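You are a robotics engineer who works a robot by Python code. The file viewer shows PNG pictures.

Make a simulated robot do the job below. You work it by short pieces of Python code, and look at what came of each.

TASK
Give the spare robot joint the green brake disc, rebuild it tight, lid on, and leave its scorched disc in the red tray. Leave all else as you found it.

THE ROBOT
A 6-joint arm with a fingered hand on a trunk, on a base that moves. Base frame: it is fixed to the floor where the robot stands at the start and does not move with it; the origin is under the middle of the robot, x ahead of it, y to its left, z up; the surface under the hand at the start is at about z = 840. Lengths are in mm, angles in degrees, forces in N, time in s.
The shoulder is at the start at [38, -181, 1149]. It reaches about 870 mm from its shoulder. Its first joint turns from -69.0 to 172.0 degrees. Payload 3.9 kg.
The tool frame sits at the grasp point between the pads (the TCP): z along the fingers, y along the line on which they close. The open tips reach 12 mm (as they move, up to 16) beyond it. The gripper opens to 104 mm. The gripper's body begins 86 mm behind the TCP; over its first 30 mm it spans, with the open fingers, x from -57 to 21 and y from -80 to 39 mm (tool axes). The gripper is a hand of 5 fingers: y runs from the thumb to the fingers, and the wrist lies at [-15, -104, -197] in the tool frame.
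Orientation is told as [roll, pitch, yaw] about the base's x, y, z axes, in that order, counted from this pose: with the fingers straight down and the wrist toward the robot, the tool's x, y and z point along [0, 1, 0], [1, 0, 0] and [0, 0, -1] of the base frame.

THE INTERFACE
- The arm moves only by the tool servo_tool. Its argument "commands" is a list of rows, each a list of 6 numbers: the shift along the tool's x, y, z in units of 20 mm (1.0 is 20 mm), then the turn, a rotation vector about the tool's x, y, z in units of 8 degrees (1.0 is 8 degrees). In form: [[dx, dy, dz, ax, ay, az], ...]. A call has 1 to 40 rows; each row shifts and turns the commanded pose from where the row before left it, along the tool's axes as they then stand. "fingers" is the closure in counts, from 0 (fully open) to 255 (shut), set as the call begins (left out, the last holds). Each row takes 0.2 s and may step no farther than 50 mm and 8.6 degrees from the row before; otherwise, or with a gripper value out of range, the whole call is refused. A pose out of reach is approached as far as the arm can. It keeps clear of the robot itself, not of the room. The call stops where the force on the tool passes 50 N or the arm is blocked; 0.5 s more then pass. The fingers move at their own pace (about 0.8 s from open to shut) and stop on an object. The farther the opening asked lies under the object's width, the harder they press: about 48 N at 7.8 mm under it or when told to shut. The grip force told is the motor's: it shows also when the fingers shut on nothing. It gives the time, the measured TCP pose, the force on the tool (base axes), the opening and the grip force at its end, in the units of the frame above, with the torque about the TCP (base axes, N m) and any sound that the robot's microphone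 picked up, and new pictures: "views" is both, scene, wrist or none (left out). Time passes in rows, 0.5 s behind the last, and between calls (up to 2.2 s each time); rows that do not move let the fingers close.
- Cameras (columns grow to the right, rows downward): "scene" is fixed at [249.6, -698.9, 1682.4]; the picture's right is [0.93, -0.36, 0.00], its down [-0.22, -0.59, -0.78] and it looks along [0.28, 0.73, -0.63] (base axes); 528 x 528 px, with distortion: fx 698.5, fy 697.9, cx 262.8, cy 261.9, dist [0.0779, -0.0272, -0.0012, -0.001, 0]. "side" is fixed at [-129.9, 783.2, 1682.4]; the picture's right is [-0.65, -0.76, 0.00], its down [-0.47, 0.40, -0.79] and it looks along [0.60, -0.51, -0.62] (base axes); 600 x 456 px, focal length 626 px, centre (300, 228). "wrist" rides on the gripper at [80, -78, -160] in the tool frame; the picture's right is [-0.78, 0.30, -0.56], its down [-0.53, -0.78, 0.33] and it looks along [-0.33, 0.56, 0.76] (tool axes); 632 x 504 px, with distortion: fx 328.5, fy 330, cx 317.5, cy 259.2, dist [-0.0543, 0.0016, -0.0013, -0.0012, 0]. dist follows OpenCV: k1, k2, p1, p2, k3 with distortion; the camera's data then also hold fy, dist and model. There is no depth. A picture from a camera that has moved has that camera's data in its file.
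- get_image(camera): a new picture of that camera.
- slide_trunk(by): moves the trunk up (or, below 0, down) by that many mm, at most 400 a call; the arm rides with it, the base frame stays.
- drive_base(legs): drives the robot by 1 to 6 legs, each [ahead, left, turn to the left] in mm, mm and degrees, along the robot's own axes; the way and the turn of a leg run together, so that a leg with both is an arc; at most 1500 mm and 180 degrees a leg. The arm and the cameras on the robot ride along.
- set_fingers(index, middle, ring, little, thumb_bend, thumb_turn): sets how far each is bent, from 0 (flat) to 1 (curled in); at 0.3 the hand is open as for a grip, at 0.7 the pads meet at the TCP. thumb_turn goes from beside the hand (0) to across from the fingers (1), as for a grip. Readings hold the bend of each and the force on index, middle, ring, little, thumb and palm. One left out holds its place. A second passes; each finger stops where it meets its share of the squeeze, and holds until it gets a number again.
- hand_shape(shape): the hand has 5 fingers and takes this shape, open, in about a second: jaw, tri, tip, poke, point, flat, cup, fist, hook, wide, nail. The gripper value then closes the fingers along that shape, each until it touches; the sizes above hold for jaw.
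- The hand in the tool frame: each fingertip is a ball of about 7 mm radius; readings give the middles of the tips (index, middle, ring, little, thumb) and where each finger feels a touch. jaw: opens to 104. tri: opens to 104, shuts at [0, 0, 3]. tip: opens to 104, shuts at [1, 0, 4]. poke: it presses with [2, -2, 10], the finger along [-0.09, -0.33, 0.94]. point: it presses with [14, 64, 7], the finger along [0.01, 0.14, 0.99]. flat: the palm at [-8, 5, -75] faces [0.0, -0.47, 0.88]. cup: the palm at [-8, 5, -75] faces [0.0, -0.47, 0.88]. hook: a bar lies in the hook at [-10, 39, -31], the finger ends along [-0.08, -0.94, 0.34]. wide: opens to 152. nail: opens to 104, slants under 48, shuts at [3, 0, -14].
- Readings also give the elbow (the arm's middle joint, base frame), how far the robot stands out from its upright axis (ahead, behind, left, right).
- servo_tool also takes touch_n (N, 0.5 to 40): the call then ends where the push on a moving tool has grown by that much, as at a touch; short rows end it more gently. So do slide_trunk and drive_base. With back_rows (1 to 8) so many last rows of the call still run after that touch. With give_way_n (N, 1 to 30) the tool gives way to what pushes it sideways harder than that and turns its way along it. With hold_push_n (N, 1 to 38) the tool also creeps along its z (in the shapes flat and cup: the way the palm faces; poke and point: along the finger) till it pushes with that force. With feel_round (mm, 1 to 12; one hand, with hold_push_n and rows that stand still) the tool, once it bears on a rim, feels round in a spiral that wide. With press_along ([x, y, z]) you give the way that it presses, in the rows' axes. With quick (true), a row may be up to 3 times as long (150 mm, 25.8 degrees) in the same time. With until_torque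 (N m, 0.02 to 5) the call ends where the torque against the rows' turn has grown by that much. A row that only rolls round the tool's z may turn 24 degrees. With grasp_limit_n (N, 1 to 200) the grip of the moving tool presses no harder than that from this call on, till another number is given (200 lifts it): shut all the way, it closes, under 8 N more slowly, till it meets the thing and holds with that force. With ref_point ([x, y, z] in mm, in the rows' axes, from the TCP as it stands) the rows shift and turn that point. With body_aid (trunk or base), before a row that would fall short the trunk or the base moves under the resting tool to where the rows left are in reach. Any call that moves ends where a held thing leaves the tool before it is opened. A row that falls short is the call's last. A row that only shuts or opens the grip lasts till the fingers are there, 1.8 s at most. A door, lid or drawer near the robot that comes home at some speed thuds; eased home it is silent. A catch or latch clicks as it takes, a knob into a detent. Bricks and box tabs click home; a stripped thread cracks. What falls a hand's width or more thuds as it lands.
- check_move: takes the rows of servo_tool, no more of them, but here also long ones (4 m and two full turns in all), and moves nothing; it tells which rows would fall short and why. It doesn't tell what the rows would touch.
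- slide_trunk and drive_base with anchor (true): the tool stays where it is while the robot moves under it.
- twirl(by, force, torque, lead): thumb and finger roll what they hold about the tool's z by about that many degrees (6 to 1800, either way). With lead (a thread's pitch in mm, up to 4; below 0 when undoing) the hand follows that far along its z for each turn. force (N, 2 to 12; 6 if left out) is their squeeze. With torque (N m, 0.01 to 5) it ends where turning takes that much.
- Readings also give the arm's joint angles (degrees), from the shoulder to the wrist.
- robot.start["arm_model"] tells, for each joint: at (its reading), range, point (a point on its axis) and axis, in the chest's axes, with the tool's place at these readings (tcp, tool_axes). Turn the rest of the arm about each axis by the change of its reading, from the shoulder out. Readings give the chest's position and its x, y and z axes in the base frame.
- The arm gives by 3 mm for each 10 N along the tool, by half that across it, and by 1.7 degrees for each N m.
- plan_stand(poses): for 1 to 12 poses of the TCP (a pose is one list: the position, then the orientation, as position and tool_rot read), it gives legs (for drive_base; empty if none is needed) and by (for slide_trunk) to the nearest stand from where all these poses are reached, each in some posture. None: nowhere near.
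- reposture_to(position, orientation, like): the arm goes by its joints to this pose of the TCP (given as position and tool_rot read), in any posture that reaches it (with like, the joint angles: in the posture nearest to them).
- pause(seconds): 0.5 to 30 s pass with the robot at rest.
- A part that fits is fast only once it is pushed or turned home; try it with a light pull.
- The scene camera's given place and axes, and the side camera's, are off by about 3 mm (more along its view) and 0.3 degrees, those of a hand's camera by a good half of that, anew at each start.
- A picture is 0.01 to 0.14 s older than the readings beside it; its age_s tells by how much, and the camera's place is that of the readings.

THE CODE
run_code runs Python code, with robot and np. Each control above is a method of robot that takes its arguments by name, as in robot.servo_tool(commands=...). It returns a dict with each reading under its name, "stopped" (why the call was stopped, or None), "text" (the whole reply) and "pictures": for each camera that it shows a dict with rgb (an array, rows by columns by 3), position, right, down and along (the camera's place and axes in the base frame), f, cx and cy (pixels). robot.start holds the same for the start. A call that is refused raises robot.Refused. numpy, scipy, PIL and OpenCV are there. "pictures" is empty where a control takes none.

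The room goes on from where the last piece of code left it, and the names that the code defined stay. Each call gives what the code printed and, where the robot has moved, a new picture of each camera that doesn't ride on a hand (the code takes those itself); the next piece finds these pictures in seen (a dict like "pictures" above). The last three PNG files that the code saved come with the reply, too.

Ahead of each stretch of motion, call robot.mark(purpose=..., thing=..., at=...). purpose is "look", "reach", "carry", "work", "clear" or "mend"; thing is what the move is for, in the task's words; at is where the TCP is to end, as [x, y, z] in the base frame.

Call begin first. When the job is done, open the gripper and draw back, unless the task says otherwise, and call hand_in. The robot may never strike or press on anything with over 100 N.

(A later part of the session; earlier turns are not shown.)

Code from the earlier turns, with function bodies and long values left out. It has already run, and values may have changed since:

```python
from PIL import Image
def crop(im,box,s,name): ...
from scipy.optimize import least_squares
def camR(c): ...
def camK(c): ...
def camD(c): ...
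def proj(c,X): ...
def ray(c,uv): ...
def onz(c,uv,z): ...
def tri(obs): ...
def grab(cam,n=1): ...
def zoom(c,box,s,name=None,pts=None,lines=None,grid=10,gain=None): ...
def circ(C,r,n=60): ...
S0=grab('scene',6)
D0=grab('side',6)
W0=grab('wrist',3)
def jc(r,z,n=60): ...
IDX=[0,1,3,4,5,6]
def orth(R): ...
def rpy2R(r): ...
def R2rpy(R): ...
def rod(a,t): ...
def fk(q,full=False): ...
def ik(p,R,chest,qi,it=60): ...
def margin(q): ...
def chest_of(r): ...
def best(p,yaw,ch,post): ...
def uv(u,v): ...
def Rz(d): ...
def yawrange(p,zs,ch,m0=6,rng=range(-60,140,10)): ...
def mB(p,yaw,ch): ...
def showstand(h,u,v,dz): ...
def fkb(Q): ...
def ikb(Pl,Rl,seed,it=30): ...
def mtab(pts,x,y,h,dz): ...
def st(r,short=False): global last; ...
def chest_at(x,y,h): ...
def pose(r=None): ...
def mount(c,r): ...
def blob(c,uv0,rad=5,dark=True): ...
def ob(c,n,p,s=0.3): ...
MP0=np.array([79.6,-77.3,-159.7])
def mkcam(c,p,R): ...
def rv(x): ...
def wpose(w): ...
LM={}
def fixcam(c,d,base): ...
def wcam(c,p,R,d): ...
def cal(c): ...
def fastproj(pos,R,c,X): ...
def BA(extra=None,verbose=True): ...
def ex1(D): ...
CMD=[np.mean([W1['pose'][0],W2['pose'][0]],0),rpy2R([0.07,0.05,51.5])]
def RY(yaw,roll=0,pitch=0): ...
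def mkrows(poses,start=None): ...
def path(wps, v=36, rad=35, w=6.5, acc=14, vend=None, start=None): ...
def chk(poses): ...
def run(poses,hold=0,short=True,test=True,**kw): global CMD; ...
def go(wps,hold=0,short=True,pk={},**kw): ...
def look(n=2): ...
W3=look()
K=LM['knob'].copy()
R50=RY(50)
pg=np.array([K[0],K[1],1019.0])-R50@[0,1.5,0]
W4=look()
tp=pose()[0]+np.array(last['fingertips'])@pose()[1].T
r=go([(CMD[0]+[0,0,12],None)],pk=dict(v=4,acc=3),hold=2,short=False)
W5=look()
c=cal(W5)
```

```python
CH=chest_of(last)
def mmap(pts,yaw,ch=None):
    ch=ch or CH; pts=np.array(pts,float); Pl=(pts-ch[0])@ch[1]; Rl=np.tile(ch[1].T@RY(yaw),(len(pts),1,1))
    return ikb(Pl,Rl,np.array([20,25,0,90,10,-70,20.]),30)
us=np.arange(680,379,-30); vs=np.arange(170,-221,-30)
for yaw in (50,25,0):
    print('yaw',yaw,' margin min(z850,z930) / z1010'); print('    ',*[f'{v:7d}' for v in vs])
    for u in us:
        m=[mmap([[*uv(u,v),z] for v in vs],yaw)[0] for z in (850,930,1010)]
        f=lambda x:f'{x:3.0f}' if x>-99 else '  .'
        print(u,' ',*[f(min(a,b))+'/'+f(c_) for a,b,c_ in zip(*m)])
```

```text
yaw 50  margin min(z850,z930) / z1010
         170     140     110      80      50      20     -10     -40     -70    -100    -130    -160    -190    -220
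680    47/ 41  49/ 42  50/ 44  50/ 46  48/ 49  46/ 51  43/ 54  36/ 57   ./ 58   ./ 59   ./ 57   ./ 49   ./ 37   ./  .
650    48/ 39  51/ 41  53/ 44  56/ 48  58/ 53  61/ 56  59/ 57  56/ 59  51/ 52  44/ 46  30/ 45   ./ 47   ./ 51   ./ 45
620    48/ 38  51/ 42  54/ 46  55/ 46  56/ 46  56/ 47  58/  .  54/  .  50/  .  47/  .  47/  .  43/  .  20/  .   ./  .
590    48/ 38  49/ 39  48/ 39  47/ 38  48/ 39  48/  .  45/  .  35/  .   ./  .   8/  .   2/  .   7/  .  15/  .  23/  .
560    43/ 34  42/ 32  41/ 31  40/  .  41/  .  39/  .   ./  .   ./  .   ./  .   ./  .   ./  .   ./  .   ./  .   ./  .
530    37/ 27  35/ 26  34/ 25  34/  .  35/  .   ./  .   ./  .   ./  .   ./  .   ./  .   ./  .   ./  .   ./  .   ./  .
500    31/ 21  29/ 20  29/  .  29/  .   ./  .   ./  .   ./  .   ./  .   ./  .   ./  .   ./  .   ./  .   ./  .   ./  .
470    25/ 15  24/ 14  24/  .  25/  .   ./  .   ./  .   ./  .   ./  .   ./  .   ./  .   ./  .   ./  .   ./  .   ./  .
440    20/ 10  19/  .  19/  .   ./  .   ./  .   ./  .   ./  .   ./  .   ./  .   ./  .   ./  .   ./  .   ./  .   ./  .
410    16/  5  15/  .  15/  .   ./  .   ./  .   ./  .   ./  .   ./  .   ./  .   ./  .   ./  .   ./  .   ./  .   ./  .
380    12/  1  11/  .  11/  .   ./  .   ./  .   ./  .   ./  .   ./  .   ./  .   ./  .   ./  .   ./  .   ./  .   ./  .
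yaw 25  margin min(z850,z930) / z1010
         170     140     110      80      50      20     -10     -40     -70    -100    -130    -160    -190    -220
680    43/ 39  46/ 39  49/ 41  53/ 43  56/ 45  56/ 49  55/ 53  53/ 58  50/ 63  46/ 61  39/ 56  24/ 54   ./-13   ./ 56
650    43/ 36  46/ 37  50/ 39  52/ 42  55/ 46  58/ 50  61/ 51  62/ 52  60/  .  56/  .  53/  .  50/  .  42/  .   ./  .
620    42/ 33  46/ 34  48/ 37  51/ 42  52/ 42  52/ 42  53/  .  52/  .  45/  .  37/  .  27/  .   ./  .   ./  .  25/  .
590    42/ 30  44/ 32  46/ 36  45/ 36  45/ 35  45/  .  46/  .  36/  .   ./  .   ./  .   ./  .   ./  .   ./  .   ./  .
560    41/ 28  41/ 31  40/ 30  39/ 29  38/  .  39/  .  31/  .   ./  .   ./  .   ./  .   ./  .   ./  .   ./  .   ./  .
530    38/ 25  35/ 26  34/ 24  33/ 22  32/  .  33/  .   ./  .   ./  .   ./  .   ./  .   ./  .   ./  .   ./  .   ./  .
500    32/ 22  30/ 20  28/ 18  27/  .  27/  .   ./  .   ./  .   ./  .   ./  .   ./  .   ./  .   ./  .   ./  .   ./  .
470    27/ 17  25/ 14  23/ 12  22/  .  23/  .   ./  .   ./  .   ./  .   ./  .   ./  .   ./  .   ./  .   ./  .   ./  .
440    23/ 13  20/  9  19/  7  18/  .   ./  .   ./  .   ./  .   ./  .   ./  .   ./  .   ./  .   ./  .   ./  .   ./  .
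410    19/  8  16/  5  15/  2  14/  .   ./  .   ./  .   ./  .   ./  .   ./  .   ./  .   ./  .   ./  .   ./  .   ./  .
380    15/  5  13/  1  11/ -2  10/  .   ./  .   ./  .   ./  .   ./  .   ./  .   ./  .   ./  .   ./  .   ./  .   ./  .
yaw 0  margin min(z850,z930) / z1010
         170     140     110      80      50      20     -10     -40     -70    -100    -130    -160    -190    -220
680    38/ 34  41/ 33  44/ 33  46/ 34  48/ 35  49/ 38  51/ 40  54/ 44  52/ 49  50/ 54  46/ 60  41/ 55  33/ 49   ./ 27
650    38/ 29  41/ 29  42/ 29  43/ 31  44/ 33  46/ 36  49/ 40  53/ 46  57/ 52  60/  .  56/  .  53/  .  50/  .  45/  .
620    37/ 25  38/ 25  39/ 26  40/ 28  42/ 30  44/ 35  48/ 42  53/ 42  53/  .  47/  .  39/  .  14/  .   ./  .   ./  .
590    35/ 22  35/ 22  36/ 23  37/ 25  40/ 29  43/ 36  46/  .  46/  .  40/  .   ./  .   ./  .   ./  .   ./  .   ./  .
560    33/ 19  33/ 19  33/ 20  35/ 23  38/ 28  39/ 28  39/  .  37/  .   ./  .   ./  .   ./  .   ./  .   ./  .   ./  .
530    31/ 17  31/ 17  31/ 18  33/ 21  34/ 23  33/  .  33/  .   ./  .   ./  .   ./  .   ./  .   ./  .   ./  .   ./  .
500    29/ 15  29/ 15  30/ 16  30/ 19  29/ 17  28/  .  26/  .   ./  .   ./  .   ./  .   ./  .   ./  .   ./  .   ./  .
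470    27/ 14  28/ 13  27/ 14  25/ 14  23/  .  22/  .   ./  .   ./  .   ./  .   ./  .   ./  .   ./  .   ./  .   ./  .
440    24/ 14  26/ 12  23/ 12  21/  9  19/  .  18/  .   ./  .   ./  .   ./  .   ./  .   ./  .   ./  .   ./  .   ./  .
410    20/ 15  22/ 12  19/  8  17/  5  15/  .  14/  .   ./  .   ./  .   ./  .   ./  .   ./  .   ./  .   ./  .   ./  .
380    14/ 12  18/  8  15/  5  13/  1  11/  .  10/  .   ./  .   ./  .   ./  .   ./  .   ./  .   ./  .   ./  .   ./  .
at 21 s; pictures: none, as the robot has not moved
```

```python
def smin(Q):
    x,Rx,pts,axs=fkb(Q); Jm=np.concatenate([np.cross(axs,x[:,None]-pts),200*axs],2); return np.linalg.svd(Jm,compute_uv=False)[:,-1]
us=np.arange(680,349,-30); vs=np.arange(460,-141,-40)
for yaw in (50,25):
  for z in (860,1000):
    print('yaw',yaw,'z',z,' margin/smin'); print('    ',*[f'{v:6d}' for v in vs])
    for u in us:
        m,Q=mmap([[*uv(u,v),z] for v in vs],yaw); s=smin(Q)
        print(u,' ',*[(f'{a:3.0f}/{b:2.0f}' if a>-99 else '     .') for a,b in zip(m,s)])
```

```text
yaw 50 z 860  margin/smin
        460    420    380    340    300    260    220    180    140    100     60     20    -20    -60   -100   -140
680        .      .      .      .  27/28  38/47  43/56  47/59  51/59  52/56  52/52  50/46  45/37  36/23      .      .
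650        .      .  18/16  30/52  34/68  38/75  43/77  47/76  52/74  57/69  62/64  63/58  60/51  55/44  47/35  32/15
620        .  22/34  25/64  29/81  33/87  38/89  42/88  48/85  53/81  59/75  64/68  68/61  66/54  63/48  62/43  53/37
590    18/37  20/69  24/87  27/92  32/94  37/94  42/93  47/90  53/85  59/78  59/69  60/60  56/51  52/43  49/39  50/39
560    15/67  18/84  22/91  26/95  30/97  35/97  41/95  47/92  52/86  51/79  51/69  52/58  46/46  40/35  36/27  35/28
530    13/78  16/88  19/94  23/97  28/98  33/98  40/95  46/92  46/87  45/80  45/69  43/54  36/39  28/24      .      .
500    10/83  13/90  16/94  21/97  26/98  31/97  38/94  42/91  40/86  39/81  40/69  35/50  26/29      .      .      .
470     7/84  10/90  13/94  18/96  23/97  29/96  36/93  37/89  35/84  34/79  35/66  28/41  16/15      .      .      .
440     4/85   6/90  10/93  14/95  19/95  25/94  33/90  32/86  30/81  30/75  31/59  21/31      .      .      .      .
410     0/84   3/88   6/91  10/93  15/93  22/91  29/88  28/83  26/78  26/71  26/53  14/20      .      .      .      .
380    -4/81  -2/86   1/89   5/90  11/90  17/89  25/86  24/81  22/75  22/67  21/48   8/12      .      .      .      .
350    -8/78  -6/82  -3/86   0/88   6/88  12/86  20/83  21/79  19/73  19/64  17/44   3/ 8      .      .      .      .
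yaw 50 z 1000  margin/smin
        460    420    380    340    300    260    220    180    140    100     60     20    -20    -60   -100   -140
680        .  26/34  29/60  33/74  37/83  42/87  42/88  42/85  43/80  46/73  49/65  52/56  56/48  58/41  59/35  54/29
650    21/42  24/68  28/84  32/94  37/100  39/100  39/97  40/90  43/81  47/72  52/61  57/50  59/38  57/27  51/18  51/18
620    19/72  22/90  26/102  30/108  36/107  36/102  36/95  39/87  43/77  47/65  47/51  48/32      .      .      .      .
590    16/91  20/104  24/110  29/108  34/104  33/97  34/89  38/80  40/69  39/54  39/31      .      .      .      .      .
560    14/103  17/109  21/108  26/104  31/98  31/91  32/82  35/72  33/60  32/39      .      .      .      .      .      .
530    11/107  14/107  18/105  23/100  28/93  28/84  31/75  29/64  27/49  26/10      .      .      .      .      .      .
500     7/106  10/104  14/100  20/94  26/87  26/78  26/68  23/57  21/39      .      .      .      .      .      .      .
470     3/103   6/100  10/96  16/89  22/81  24/72  21/62  17/50  15/27      .      .      .      .      .      .      .
440    -2/99   1/96   5/91  11/85  18/77  20/67  16/56  12/44  10/14      .      .      .      .      .      .      .
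410    -7/94  -4/90  -0/86   5/80  12/72  16/63  11/52   7/39      .      .      .      .      .      .      .      .
380   -13/89 -10/85  -7/80  -2/75   5/69  12/60   7/49   3/36      .      .      .      .      .      .      .      .
350   -19/82 -17/78 -14/74 -10/69  -3/65   6/58   3/48  -1/35  -3/ 8      .      .      .      .      .      .      .
yaw 25 z 860  margin/smin
        460    420    380    340    300    260    220    180    140    100     60     20    -20    -60   -100   -140
680        .      .      .      .  27/39  34/60  38/73  42/79  47/79  51/76  56/71  59/65  57/58  54/51  49/42  41/30
650        .      .  11/13  26/52  29/72  33/84  37/90  42/91  47/89  52/85  57/79  62/72  67/64  66/56  62/48  57/41
620        .  15/21  21/57  24/75  28/85  32/91  37/94  41/95  47/93  52/90  58/84  64/76  63/66  59/57  55/47  53/40
590    11/16  17/56  19/74  22/85  26/91  31/94  35/96  41/97  46/96  53/92  56/87  56/77  54/66  49/54  44/43  40/33
560    12/52  14/72  17/82  20/89  24/93  29/96  34/97  40/97  46/96  51/94  50/89  50/78  46/63  39/49  33/35  27/24
530     9/67  12/79  14/86  18/91  22/94  26/96  32/97  38/97  45/95  45/93  44/88  44/74  38/57  30/39  21/21      .
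500     7/74   9/82  11/87  15/91  19/94  24/95  29/96  36/96  41/94  39/90  39/82  39/68  30/48  20/24      .      .
470     4/78   6/83   8/87  12/90  16/92  21/94  27/94  34/93  36/91  35/86  34/76  33/60  23/37   4/ 0      .      .
440     0/79   2/83   5/86   8/88  12/90  17/92  23/92  30/91  32/88  30/82  30/71  28/53  15/26      .      .      .
410    -3/79  -2/81   1/84   4/86   8/88  13/89  19/89  27/89  28/86  26/79  26/67  23/48   9/18      .      .      .
380    -7/78  -6/79  -4/80  -1/82   3/84   8/86  15/86  22/86  25/84  23/77  23/65  18/45   3/14      .      .      .
350   -11/75 -10/75  -8/76  -6/78  -2/80   3/82   9/83  17/83  22/82  20/76  20/63  14/44  -0/15      .      .      .
yaw 25 z 1000  margin/smin
        460    420    380    340    300    260    220    180    140    100     60     20    -20    -60   -100   -140
680        .  22/31  25/60  28/78  32/89  37/96  41/99  40/97  41/92  43/84  46/75  50/65  56/55  62/44  62/34  58/27
650    17/33  20/64  23/82  27/95  31/102  36/105  37/103  37/97  38/90  41/80  46/69  51/56  52/40  45/13      .      .
620    15/63  17/83  21/97  25/105  29/107  34/105  33/100  34/93  36/83  40/72  43/58  43/39      .      .      .      .
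590    12/81  15/95  18/104  22/107  27/106  31/102  30/95  31/86  34/76  37/63  36/44      .      .      .      .      .
560     9/92  12/102  15/107  19/106  24/103  29/98  28/89  29/79  32/67  30/52  29/22      .      .      .      .      .
530     6/99   9/105  12/106  16/104  21/99  26/93  25/84  26/73  27/60  24/41      .      .      .      .      .      .
500     3/102   5/104   8/103  12/100  17/95  24/88  23/78  24/67  21/52  18/29      .      .      .      .      .      .
470    -2/102   1/101   4/99   8/95  13/90  20/83  22/74  19/61  16/46  13/17      .      .      .      .      .      .
440    -6/100  -4/97  -1/94   3/90   8/86  14/79  20/70  15/58  11/42   8/ 0      .      .      .      .      .      .
410   -11/95  -9/91  -7/88  -3/84   2/80   8/75  16/67  11/55   6/39      .      .      .      .      .      .      .
380   -16/88 -16/85 -14/81 -10/78  -6/74   1/70  10/64   7/54   2/39  -1/ 6      .      .      .      .      .      .
350   -23/81 -22/76 -21/73 -19/70 -14/67  -8/64   1/60   4/53  -1/40  -4/16      .      .      .      .      .      .
at 21 s; pictures: none, as the robot has not moved
```

```python
def U(u,v,z): return np.array([*uv(u,v),z],float)
def prof(poses,ch=None,q=None):
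    ch=ch or chest_of(last); q=np.array(last['joint angles']) if q is None else q; out=[]
    for p,R in poses:
        q2,e=ik(p,R,ch,q); out.append((*p,margin(q2) if e<1 else -99,smin(q2[None])[0],np.abs(q2-q).max(),*q2[IDX])); q=q2
    return np.array(out).round(0)
CMD[0]=np.array([421.9,359.3,1028.0])
for yaw in (50,25,10):
    ps=path([([421.9,359.3,1112],50),(U(625,150,1100),(50+yaw)/2),(U(645,30,990),yaw),(U(620,-80,965),yaw),(U(620,-80,945),yaw)],rad=[14,60,60,15],v=32)
    pr=prof(ps); print(yaw,len(ps),pr[:,3].min(),pr[:,4].min(),pr[:,5].max())
print(pr)
```

```text
50 19 9.0 12.0 16.0
25 19 -99.0 9.0 24.0
10 19 8.0 17.0 14.0
[[ 422.  359. 1037.   19.   67.    1.   14.   15.  119.   13.  -96.    8.]
 [ 422.  359. 1060.   15.   63.    4.   17.   16.  121.   14. -100.    8.]
 [ 422.  359. 1091.   10.   58.    5.   21.   16.  122.   16. -105.    9.]
 [ 436.  353. 1111.    8.   56.    3.   23.   20.  122.   18. -107.   12.]
 [ 464.  341. 1109.   12.   58.    5.   23.   25.  119.   21. -103.   16.]
 [ 492.  329. 1106.   15.   60.    4.   23.   29.  115.   23. -100.   19.]
 [ 520.  316. 1104.   18.   63.    4.   24.   33.  111.   24.  -97.   21.]
 [ 546.  302. 1098.   21.   65.    4.   24.   35.  107.   24.  -94.   23.]
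 [ 568.  284. 1087.   25.   66.    4.   23.   38.  104.   24.  -90.   26.]
 [ 584.  263. 1070.   28.   66.    4.   20.   41.  101.   24.  -87.   30.]
 [ 594.  243. 1050.   32.   65.    4.   16.   43.  100.   24.  -83.   34.]
 [ 603.  222. 1029.   36.   65.    4.   13.   45.   98.   24.  -79.   38.]
 [ 610.  199. 1010.   40.   64.    4.    9.   47.   96.   24.  -75.   42.]
 [ 616.  173.  994.   44.   61.    5.    4.   51.   95.   26.  -71.   46.]
 [ 620.  145.  983.   49.   54.    6.   -2.   56.   95.   29.  -65.   50.]
 [ 621.  115.  975.   49.   41.    9.  -11.   64.   95.   33.  -57.   56.]
 [ 621.   85.  969.   41.   18.   14.  -25.   75.   95.   36.  -45.   67.]
 [ 621.   69.  954.   38.   17.    4.  -28.   76.   93.   35.  -41.   69.]
 [ 621.   69.  945.   42.   29.    6.  -24.   71.   91.   34.  -43.   63.]]
at 21 s; pictures: none, as the robot has not moved
```

```python
for yaw in (35,25):
    ps=path([([421.9,359.3,1112],50),(U(625,160,1100),45),(U(632,50,962),yaw),(U(636,-88,955),yaw),(U(636,-88,943),yaw)],rad=[14,60,60,10],v=32)
    pr=prof(ps); print(yaw,len(ps),pr[:,3].min(),pr[:,4].min(),pr[:,5].max())
print(pr)
if pr[:,4].min()>25:
    robot.mark(purpose='carry',thing='lid',at=[*map(float,U(636,-88,933).round())])
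    r=run(ps,hold=1)
    r=go([(CMD[0]-[0,0,20],None)],pk=dict(v=3,acc=3),touch_n=2.5,short=False)
```

```text
35 19 9.0 27.0 7.0
25 19 9.0 27.0 8.0
[[ 422.  359. 1038.   19.   67.    1.   14.   15.  119.   13.  -96.    8.]
 [ 422.  359. 1061.   15.   63.    4.   17.   16.  121.   14. -100.    8.]
 [ 422.  359. 1093.   10.   57.    5.   21.   16.  122.   16. -105.    9.]
 [ 439.  353. 1111.    9.   56.    5.   23.   21.  121.   20. -106.   12.]
 [ 468.  342. 1108.   14.   58.    7.   23.   27.  118.   26. -101.   14.]
 [ 498.  331. 1106.   18.   61.    5.   23.   33.  114.   30.  -97.   15.]
 [ 527.  319. 1103.   22.   63.    5.   24.   36.  109.   33.  -93.   14.]
 [ 553.  304. 1093.   26.   65.    4.   23.   40.  105.   35.  -89.   14.]
 [ 571.  286. 1075.   31.   66.    5.   21.   42.  102.   35.  -84.   16.]
 [ 581.  267. 1052.   36.   65.    5.   17.   45.  100.   35.  -79.   19.]
 [ 587.  248. 1027.   41.   66.    5.   12.   46.   99.   34.  -74.   23.]
 [ 593.  229. 1003.   45.   67.    4.    9.   47.   97.   32.  -70.   26.]
 [ 599.  206.  982.   49.   67.    5.    5.   49.   95.   32.  -65.   29.]
 [ 607.  179.  967.   50.   63.    5.    1.   52.   94.   34.  -60.   32.]
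 [ 615.  150.  960.   52.   56.    6.   -5.   57.   92.   38.  -55.   34.]
 [ 624.  119.  958.   53.   45.    7.  -11.   64.   91.   43.  -48.   36.]
 [ 632.   89.  956.   48.   33.    8.  -18.   70.   89.   48.  -40.   37.]
 [ 638.   67.  952.   44.   27.    5.  -22.   74.   86.   52.  -34.   37.]
 [ 639.   65.  943.   47.   33.    3.  -19.   71.   85.   51.  -36.   34.]]
t25.8 pos[638.9, 63.6, 942.7] rot[-0.1, -0.1, 25.1] F[-0.5, -0.6, -1.9] M[0.03, -0.05, 0.01] w24.8 g24.7
   touch: [[7.8, 18.3, 3.4], [-6.8, 19.2, 4.4], None, None, [0.6, -15.7, 2.8]]
   joints allow a turn about the tool's z of: [120.0, -10.0]
   cmd [638.75  65.13 943.  ] [ 0.  0. 25.] d [ 0.15 -1.53 -0.3 ]
t27.6 pos[639.6, 64.5, 932.0] rot[0.0, -0.1, 25.0] F[-0.8, -0.6, -1.4] M[-0.02, -0.03, -0.03] w24.8 g25.4 STOP:stopped in row 7: the force on the tool changed by as much as was asked; the commanded pose now lies on the row's line, as far along as the tool got
   touch: [[7.9, 17.9, 3.8], [-6.6, 19.3, 4.3], None, None, [2.4, -15.1, 2.4]]
   joints allow a turn about the tool's z of: [120.0, -60.0]
   stopped in row 7: the force on the tool changed by as much as was asked; the commanded pose now lies on the row's line, as far along as the tool got
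   q[-17.9, 68.5, 0.0, 84.4, 49.5, -36.4, 32.9] ff[14.2, 11.4, 0.0, 0.0, 23.7, 0.0] tips[[10.4, 21.7, 3.5], [-8.5, 22.4, 4.2], [-25.6, -3.8, -65.2], [-37.2, -5.1, -70.4], [1.0, -19.0, 1.9]]
   text: 
   cmd [639.6  64.5 932. ] [ 0.  0. 25.] d [0. 0. 0.]
at 28 s; pictures: scene, side
```

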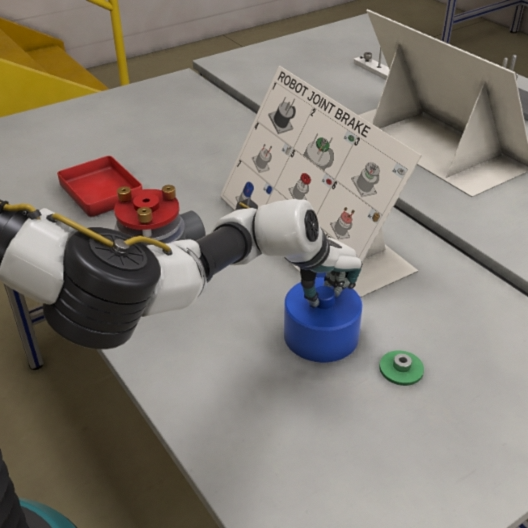

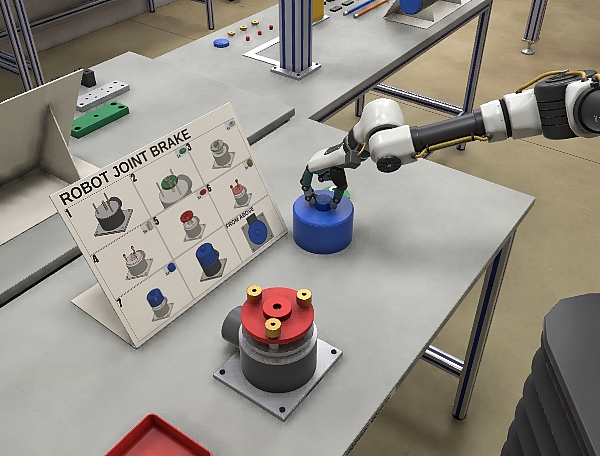

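```python
def fixed(n=4):
    S=grab('scene',n); S['kind']='scene'; D=grab('side',n); D['kind']='side'; return S,D
S2,D2=fixed(5); W6=look()
im=Image.new('RGB',(1260,630)); im.paste(zoom(cal(S2),(275,265,380,370),6),(0,0)); im.paste(zoom(cal(D2),(275,165,380,270),6),(630,0)); im.save('a.png')
im=Image.new('RGB',(1400,800)); im.paste(zoom(cal(S2),(105,175,190,275),8),(0,0)); im.paste(zoom(cal(D2),(232,275,322,375),8),(680,0)); im.save('b.png')
zoom(W6,(0,0,632,504),2,'c.png',grid=50)
```

```text
at 28 s; pictures: a.png, b.png, c.png
```

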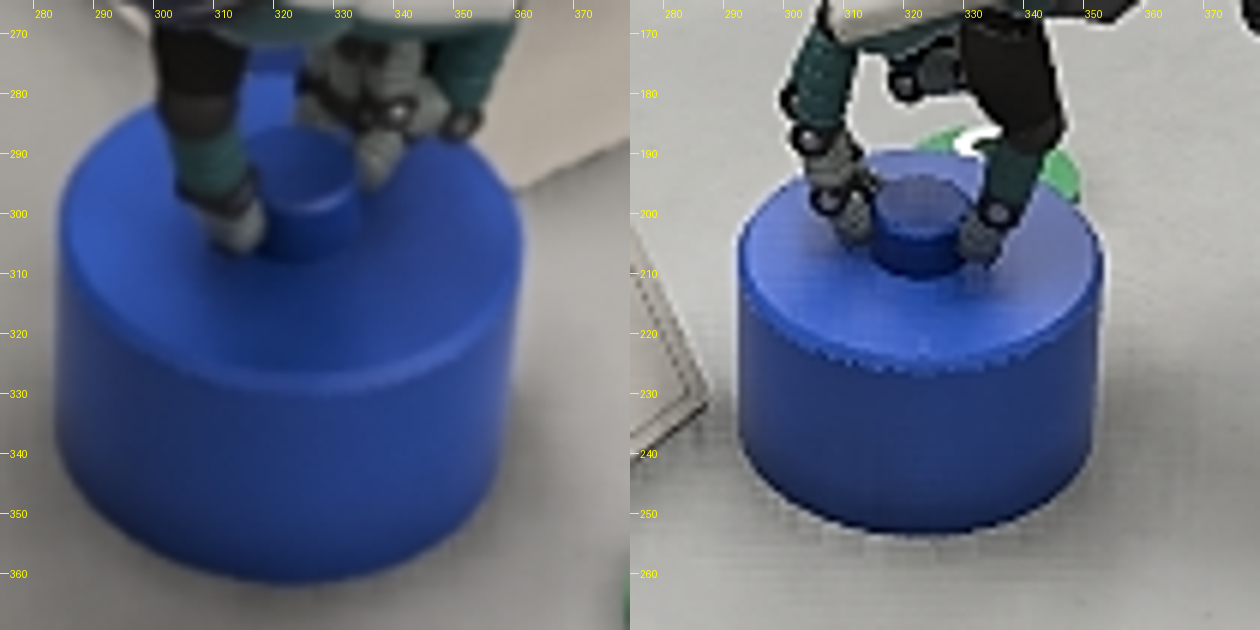

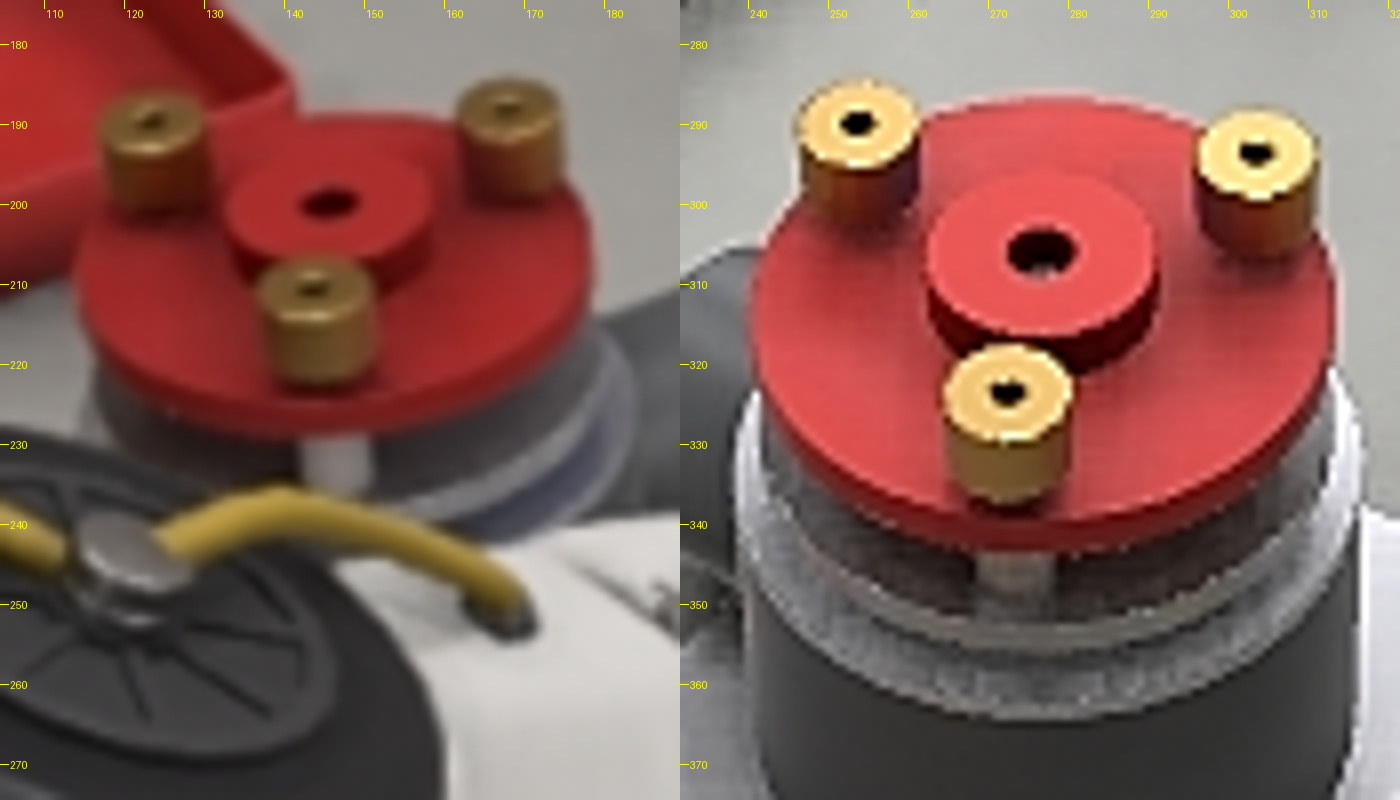

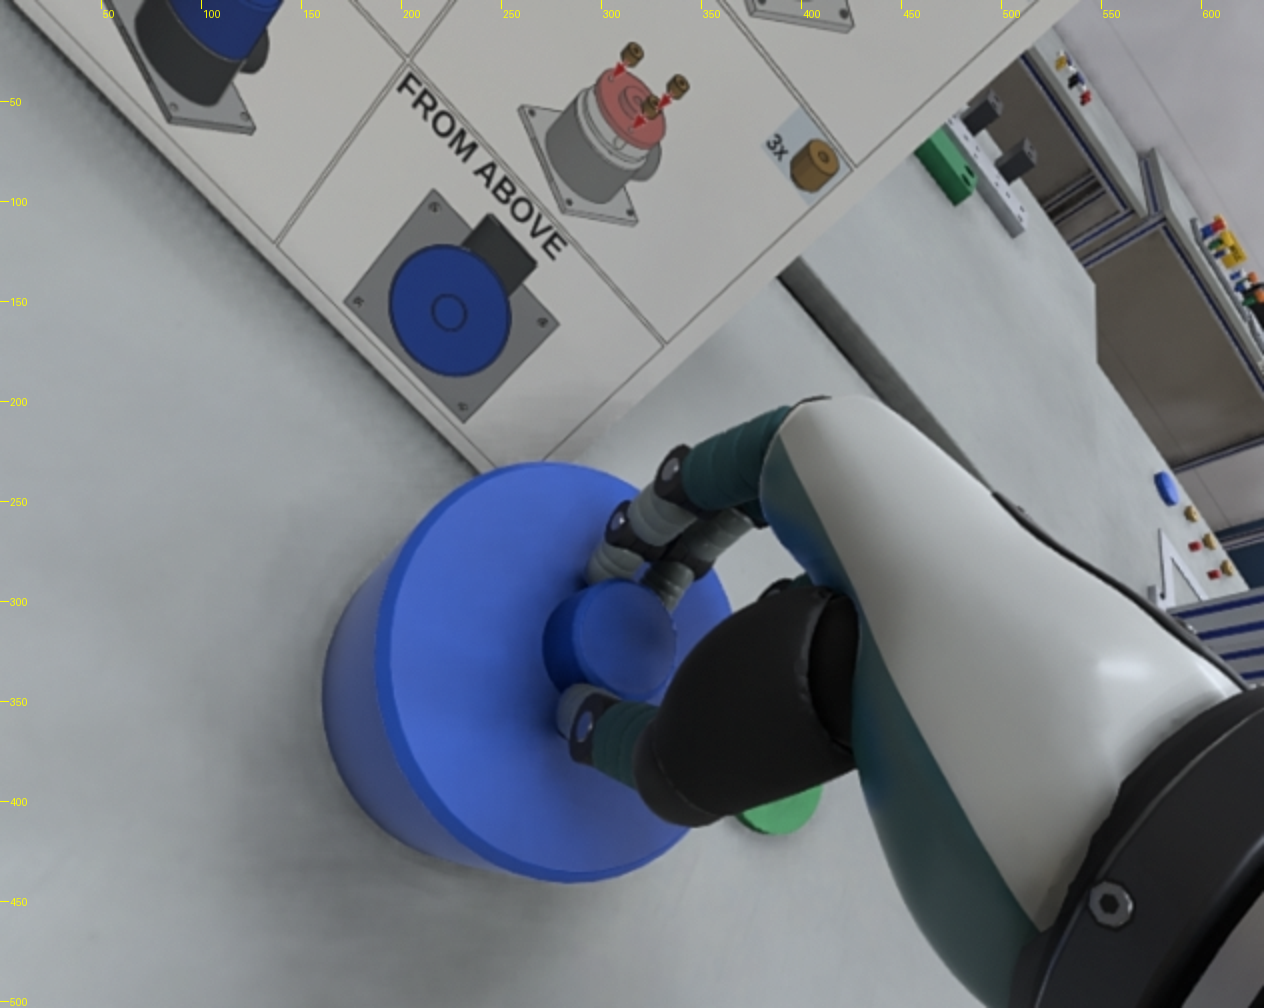

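```python
from scipy.ndimage import map_coordinates, gaussian_filter
def edges(c,C,r,angs,k=3,sig=0.6,sign=None,chan=None,minc=6):
    # subpixel edge points near the projected circle; angs in degrees (world)
    im=c['rgb'].astype(float); a=np.radians(np.array(angs,float)); e=np.c_[np.cos(a),np.sin(a),0*a]
    P0=proj(c,np.array(C)+r*e); Pt=proj(c,np.array(C)+r*np.c_[np.cos(a+.01),np.sin(a+.01),0*a])-P0
    N=np.c_[Pt[:,1],-Pt[:,0]]; N/=np.linalg.norm(N,axis=1,keepdims=True); N*=np.sign(((proj(c,np.array(C)+(r+1)*e)-P0)*N).sum(1))[:,None]
    ts=np.arange(-k-1,k+1.01,.125); out=[]
    for p,n in zip(P0,N):
        tt=np.array([-n[1],n[0]]); pr=0
        for s in (-.7,0,.7):
            X=p+s*tt+ts[:,None]*n; pr=pr+np.stack([map_coordinates(im[:,:,j],[X[:,1],X[:,0]],order=1,mode='nearest') for j in range(3)],1)/3
        g=gaussian_filter(pr,(sig*8,0),order=(1,0),mode='nearest')*8
        m=np.linalg.norm(g,axis=1) if chan is None else g@np.array(chan,float)
        m[:8]=0; m[-8:]=0; i=m.argmax()
        if m[i]>minc and 8<i<len(ts)-9: out.append(p+ts[i]*n)
    return np.array(out).reshape(-1,2)
def near(c,C,half=70,n=25,far=False):
    d=c['position'][:2]-np.array(C)[:2]; a=np.degrees(np.arctan2(d[1],d[0]))+(180 if far else 0); return np.linspace(a-half,a+half,n)
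def cres(c,E,C,r):
    # residual in px of edge points E against circle (C,r)
    X=onz(c,E,C[2]); d=X[:,:2]-np.array(C)[:2]; e=np.c_[d/np.linalg.norm(d,axis=1,keepdims=True),np.zeros(len(d))]
    P0=proj(c,np.array(C)+r*e); t=np.c_[-e[:,1],e[:,0],e[:,2]]; Pt=proj(c,np.array(C)+r*e+.05*t)-P0
    N=np.c_[Pt[:,1],-Pt[:,0]]; N/=np.linalg.norm(N,axis=1,keepdims=True); return ((E-P0)*N).sum(1)
def fitc(specs,C,r,free='xyzr',ks=(4,2,1.5),verbose=True,**kw):
    # specs: list of (cam, angles)
    x=np.r_[C,r].astype(float); fi=['xyzr'.index(f) for f in free]
    for k in ks:
        Es=[(c,edges(c,x[:3],x[3],a,k,**kw)) for c,a in specs]; Es=[e for e in Es if len(e[1])]
        def f(y):
            z=x.copy(); z[fi]=y; return np.concatenate([cres(c,E,z[:3],z[3]) for c,E in Es])
        s=least_squares(f,x[fi],loss='cauchy',f_scale=.4); x[fi]=s.x
    if verbose: print('  fit',x,'med|res|',np.median(np.abs(s.fun)).round(2),'n',len(s.fun))
    return x
cs,cd,cw=cal(S2),cal(D2),cal(W6)
C=[638,65,845]
print('lid bottom'); lb=fitc([(cs,near(cs,C,80)),(cd,near(cd,C,80)),(cw,near(cw,C,50))],C,62.5)
C=LM['hub']-[0,0,19]
cs0,cd0,cw0=cal(S0),cal(D0),cal(W0)
print('green bottom'); gb=fitc([(cs0,near(cs0,C,70)),(cd0,near(cd0,C,70)),(cw0,near(cw0,C,70))],C,32,ks=(2,1.5),chan=(.5,.5,.5))
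print('green top'); gt=fitc([(cs0,near(cs0,C,85,far=True)),(cd0,near(cd0,C,85,far=True)),(cw0,near(cw0,C,85,far=True))],C+[0,0,5],32,ks=(2,1.5),chan=(.5,0,.5))
print('board bottom',onz(cd0,[(136,348),(288,232)],843),onz(cs0,[(221,197),(337,306.5)],843))
im=Image.new('RGB',(1260,1230)); im.paste(zoom(cs,(275,265,380,370),6,lines=[circ(lb[:3],lb[3])]),(0,0)); im.paste(zoom(cd,(275,165,380,270),6,lines=[circ(lb[:3],lb[3])]),(630,0))
im.paste(zoom(cw0,(222,60,297,135),8,lines=[circ(gb[:3],gb[3]),circ(gt[:3],gt[3])]),(0,630)); im.paste(zoom(cs0,(375,343,428,393),12,lines=[circ(gb[:3],gb[3]),circ(gt[:3],gt[3])]),(620,630)); im.save('a.png')
```

```text
lid bottom
  fit [640.42  65.27 843.66  64.03] med|res| 0.12 n 74
green bottom
  fit [728.59 -51.8  843.31  34.73] med|res| 0.09 n 75
green top
  fit [728.28 -51.81 850.9   34.49] med|res| 0.09 n 69
board bottom [[614.72 525.42 843.  ]
 [695.35 114.65 843.  ]] [[614.16 528.55 843.  ]
 [696.94 118.94 843.  ]]
at 28 s; pictures: a.png
```

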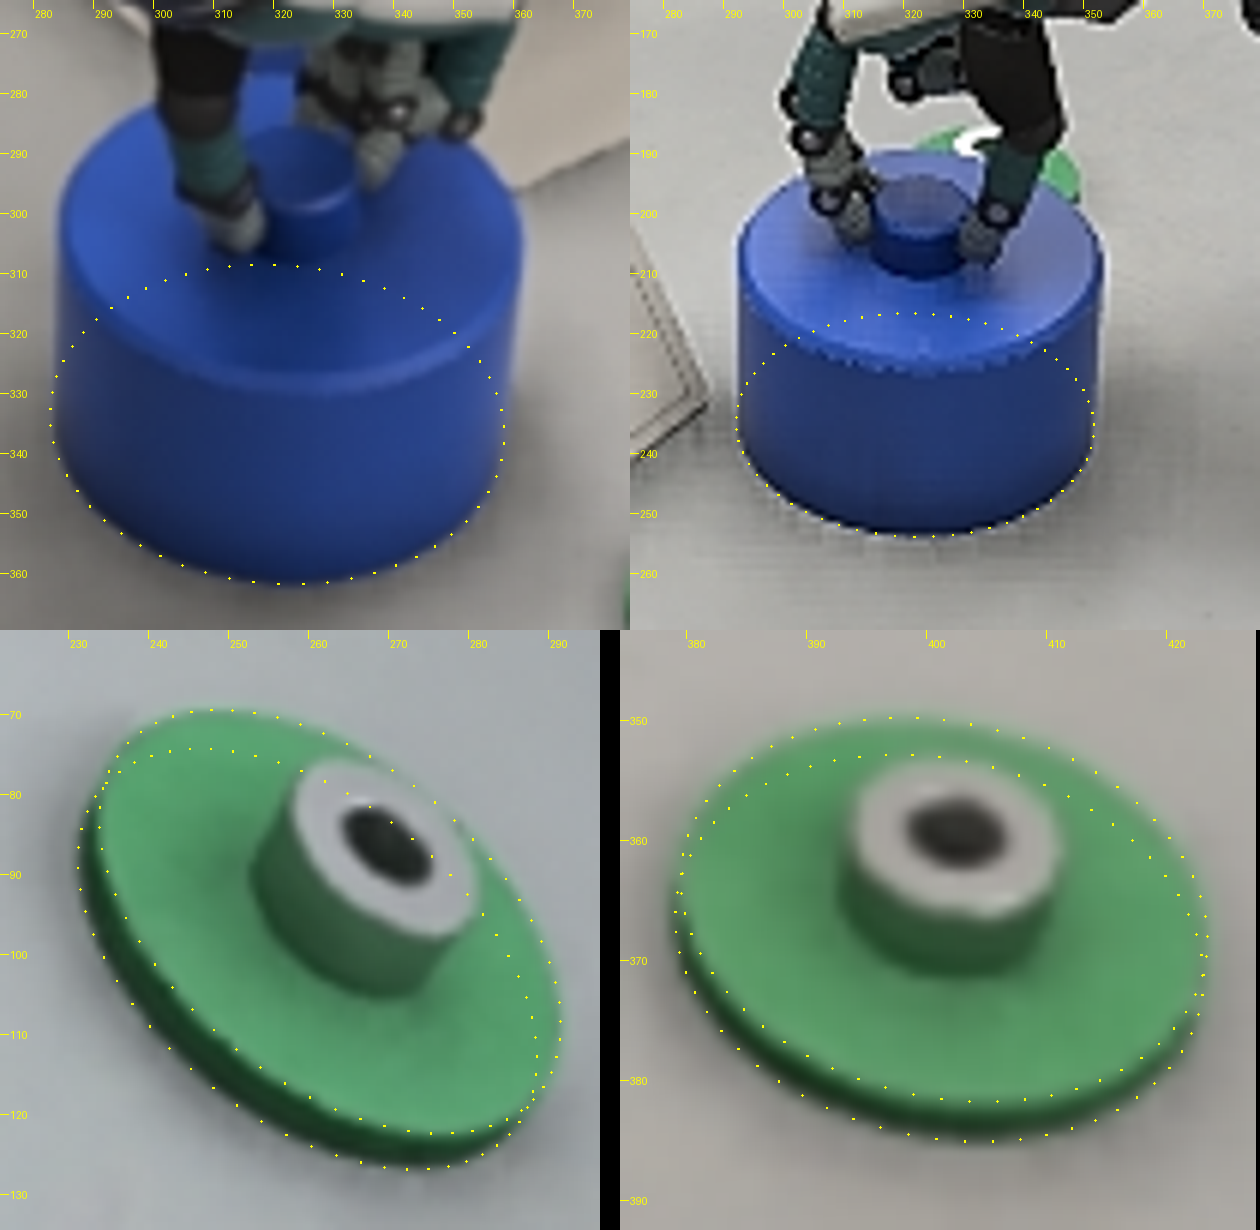

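```python
S2['kind']='scene'
for n,ps_,pd_ in (('nA',(123.5,189.7),(272.5,323.4)),('nB',(168,188.3),(253.7,289.8)),('nC',(143.5,210.6),(303.4,293.5)),('rhub',(145.6,199.6),(276.7,305.8))):
    a=blob(S2,ps_,3 if n[0]=='n' else 5); b=blob(D2,pd_,4 if n[0]=='n' else 6); ob(S2,n,a,.3); ob(D2,n,b,.3)
    X,e=tri([(cs,a),(cd,b)]); d=X[:2]-LM['knob'][:2]; print(n,X,e,'r',np.hypot(*d).round(1),'ang',np.degrees(np.arctan2(d[1],d[0])).round(1)); LM[n]=X
JC=LM['rhub'].copy()
al=np.arange(0,360,10)
for n in ('nA','nB','nC'):
    print(n); x=fitc([(cs,al),(cd,al)],LM[n],11.5,ks=(1.5,1.2)); 
x=fitc([(cd,al)],JC,22.5,free='xyr',ks=(2,1.2))
x=fitc([(cs,near(cs,JC,90,far=True)),(cd,near(cd,JC,90,far=True))],JC-[0,0,12],57,ks=(3,1.5))
x=fitc([(cs,near(cs,JC,70)),(cd,near(cd,JC,80))],JC-[0,0,20],57,ks=(3,1.5))
L=[circ(LM[n],11.8,30) for n in ('nA','nB','nC')]+[circ(LM[n]-[0,0,19],11.8,30) for n in ('nA','nB','nC')]+[circ(JC,22.5),circ(JC-[0,0,12],57),circ(JC-[0,0,20],57)]
im=Image.new('RGB',(1400,800)); im.paste(zoom(cs,(105,175,190,275),8,lines=L),(0,0)); im.paste(zoom(cd,(232,275,322,375),8,lines=L),(680,0)); im.save('b.png')
```

```text
nA [391.67 392.15 993.97] [array([-0.1,  0.1]), array([-0.1, -0.1])] r 45.6 ang 133.7
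nB [467.83 369.45 993.67] [array([ 0.1, -0.1]), array([0.1, 0.1])] r 45.8 ang 12.9
nC [410.3  314.86 993.8 ] [array([ 0.1, -0.1]), array([0.1, 0.1])] r 46.2 ang -106.2
rhub [423.41 358.99 985.48] [array([ 0.1, -0.1]), array([0.1, 0.1])] r 0.3 ang -37.9
nA
  fit [391.47 392.03 994.26  12.06] med|res| 0.18 n 71
nB
  fit [467.49 369.67 993.87  11.69] med|res| 0.19 n 69
nC
  fit [410.73 314.66 993.38  11.8 ] med|res| 0.18 n 72
  fit [423.1  359.25 985.48  22.38] med|res| 0.08 n 34
  fit [422.81 359.47 972.68  57.57] med|res| 0.13 n 39
  fit [425.26 355.05 962.03  52.7 ] med|res| 0.32 n 43
at 28 s; pictures: b.png
```

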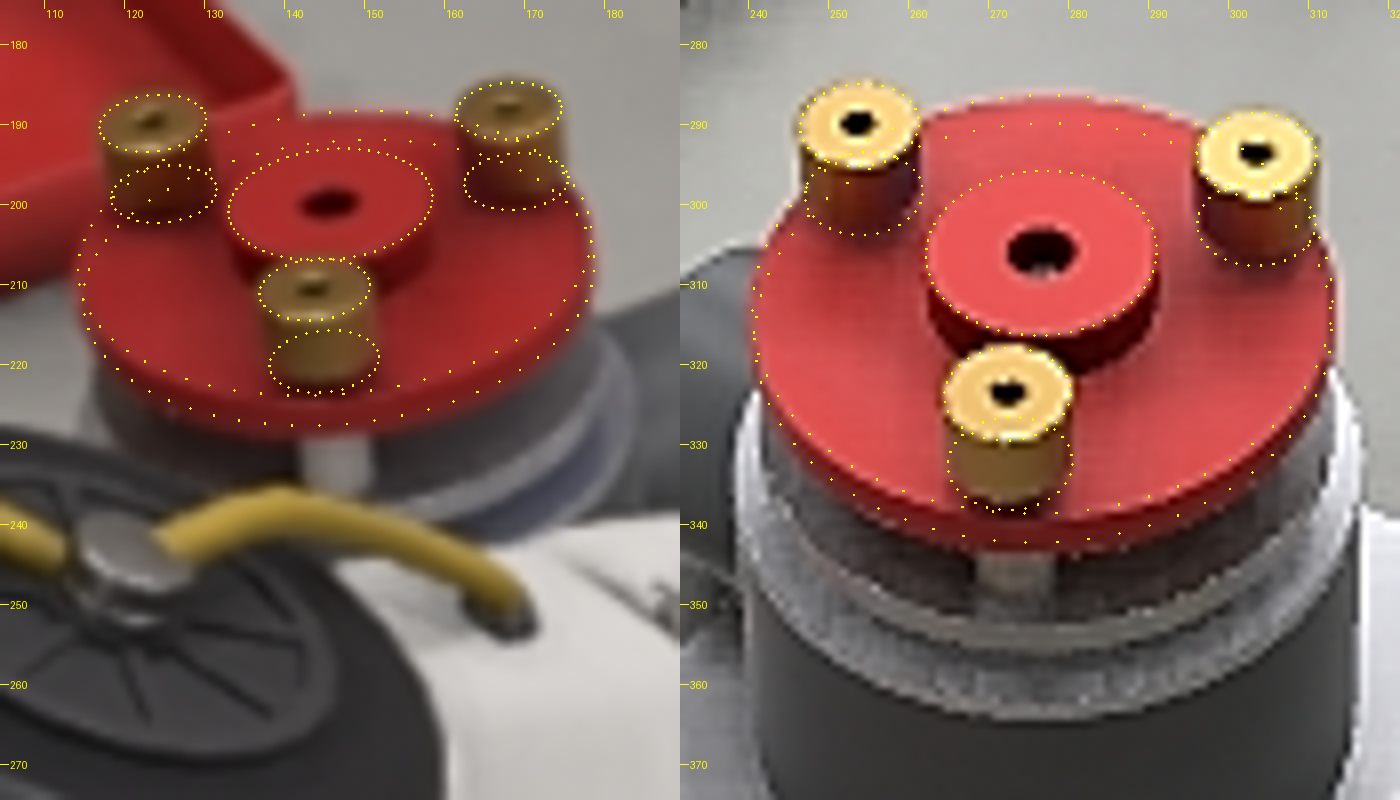

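```python
for n,yaws in (('nA',(30,45,60,75)),('nB',(60,75,90,105,120,135)),('nC',(-45,-30,-15,0,15,30))):
    for y in yaws:
        m,Q=mmap([[*LM[n][:2],z] for z in (940,990,1035)],y); print(n,y,m.round(0),smin(Q).round(0),Q[1][IDX].round(0))
LID_PARK=(CMD[0].copy(),CMD[1].copy())
robot.mark(purpose='clear',thing='lid',at=[*map(float,(CMD[0]+[0,0,22]).round())])
r=run([],hold=1,fingers=105)
W7=look()
A=LM['nA']
robot.mark(purpose='reach',thing='first brass nut',at=[*map(float,A.round())])
ps=path([(CMD[0]+[0,0,24],25),(U(634,50,968),28),(U(600,190,1045),38),([A[0],A[1],1040],45)],rad=[10,50,60],v=34)
pr=prof(ps); print(len(ps),pr[:,3].min(),pr[:,4].min(),pr[:,5].max())
r=run(ps)
r=st(robot.hand_shape(shape='tip'))
W8=look(); c=cal(W8)
L=[circ(LM[n],12,30) for n in ('nA','nB','nC')]+[circ(JC,22.5)]
zoom(c,(90,170,420,504),3,'a.png',grid=20,lines=L)
```

```text
nA 30 [18. 17. 17.] [94. 88. 82.] [ 13.  -6. 110. -18. -88.  15.]
nA 45 [23. 23. 18.] [91. 83. 75.] [ 12.   0. 113.  -3. -89.   4.]
nA 60 [29. 26. 18.] [88. 79. 70.] [ 12.   7. 114.  12. -89.  -5.]
nA 75 [33. 25. 18.] [87. 77. 69.] [ 13.  13. 113.  27. -90. -15.]
nB 60 [40. 32. 25.] [93. 85. 77.] [ 16.  21. 105.  26. -83.  -3.]
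nB 75 [38. 32. 26.] [93. 85. 78.] [ 18.  26. 103.  39. -83. -16.]
nB 90 [34. 29. 24.] [95. 87. 80.] [ 21.  28.  98.  50. -86. -31.]
nB 105 [27. 23. 18.] [89. 86. 82.] [ 26.  29.  91.  58. -92. -46.]
nB 120 [19. 14. 10.] [79. 81. 80.] [  31.   27.   83.   62. -101.  -61.]
nB 135 [11.  6.  2.] [66. 72. 74.] [  38.   25.   74.   61. -109.  -77.]
nC -45 [ 9.  3. -3.] [117. 113. 109.] [  20.   -5.   94.  -46. -112.   78.]
nC -30 [16. 10.  4.] [108. 104. 100.] [  16.   -5.  101.  -44. -105.   65.]
nC -15 [19. 16.  9.] [100.  96.  91.] [ 13.  -4. 107. -38. -99.  53.]
nC 0 [22. 20. 12.] [94. 87. 81.] [  9.  -1. 113. -29. -95.  41.]
nC 15 [26. 22. 14.] [88. 79. 71.] [  6.   4. 117. -17. -93.  30.]
nC 30 [29. 23. 16.] [82. 70. 60.] [  4.  11. 121.  -3. -90.  22.]
t29.2 pos[639.9, 64.2, 931.7] rot[-0.1, -0.1, 25.0] F[-0.3, 0.4, -0.1] M[0.01, 0.02, -0.01] w62.5 g0.1
   mean force: [-0.09, 0.09, -0.22]
   joints allow a turn about the tool's z of: [120.0, -60.0]
   cmd [639.6  64.5 932. ] [ 0.  0. 25.] d [ 0.3 -0.3 -0.3]
16 17.0 27.0 9.0
t32.9 pos[390.3, 391.9, 1038.2] rot[0.0, -0.3, 44.8] F[0.0, -0.1, 0.4] M[-0.02, -0.01, -0.03] w62.5 g0.0
   joints allow a turn about the tool's z of: [20.0, -90.0]
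   cmd [ 391.67  392.15 1040.  ] [ 0.  0. 45.] d [-1.37 -0.25 -1.8 ]
t33.8 pos[389.8, 392.4, 1038.7] rot[0.0, -0.3, 44.8] F[-1.0, 0.2, 0.4] M[0.0, -0.03, -0.03] w98.0 g0.0
   q[17.2, -0.6, 0.0, 117.9, -4.3, -97.9, 3.7] ff[0.0, 0.1, 0.0, 0.0, 0.0, 0.1] tips[[-0.3, 58.7, 2.7], [-8.4, -2.8, -45.2], [-24.9, -7.6, -54.8], [-35.9, -8.1, -61.5], [0.4, -59.5, 1.9]]
at 34 s; pictures: scene, side, a.png
```

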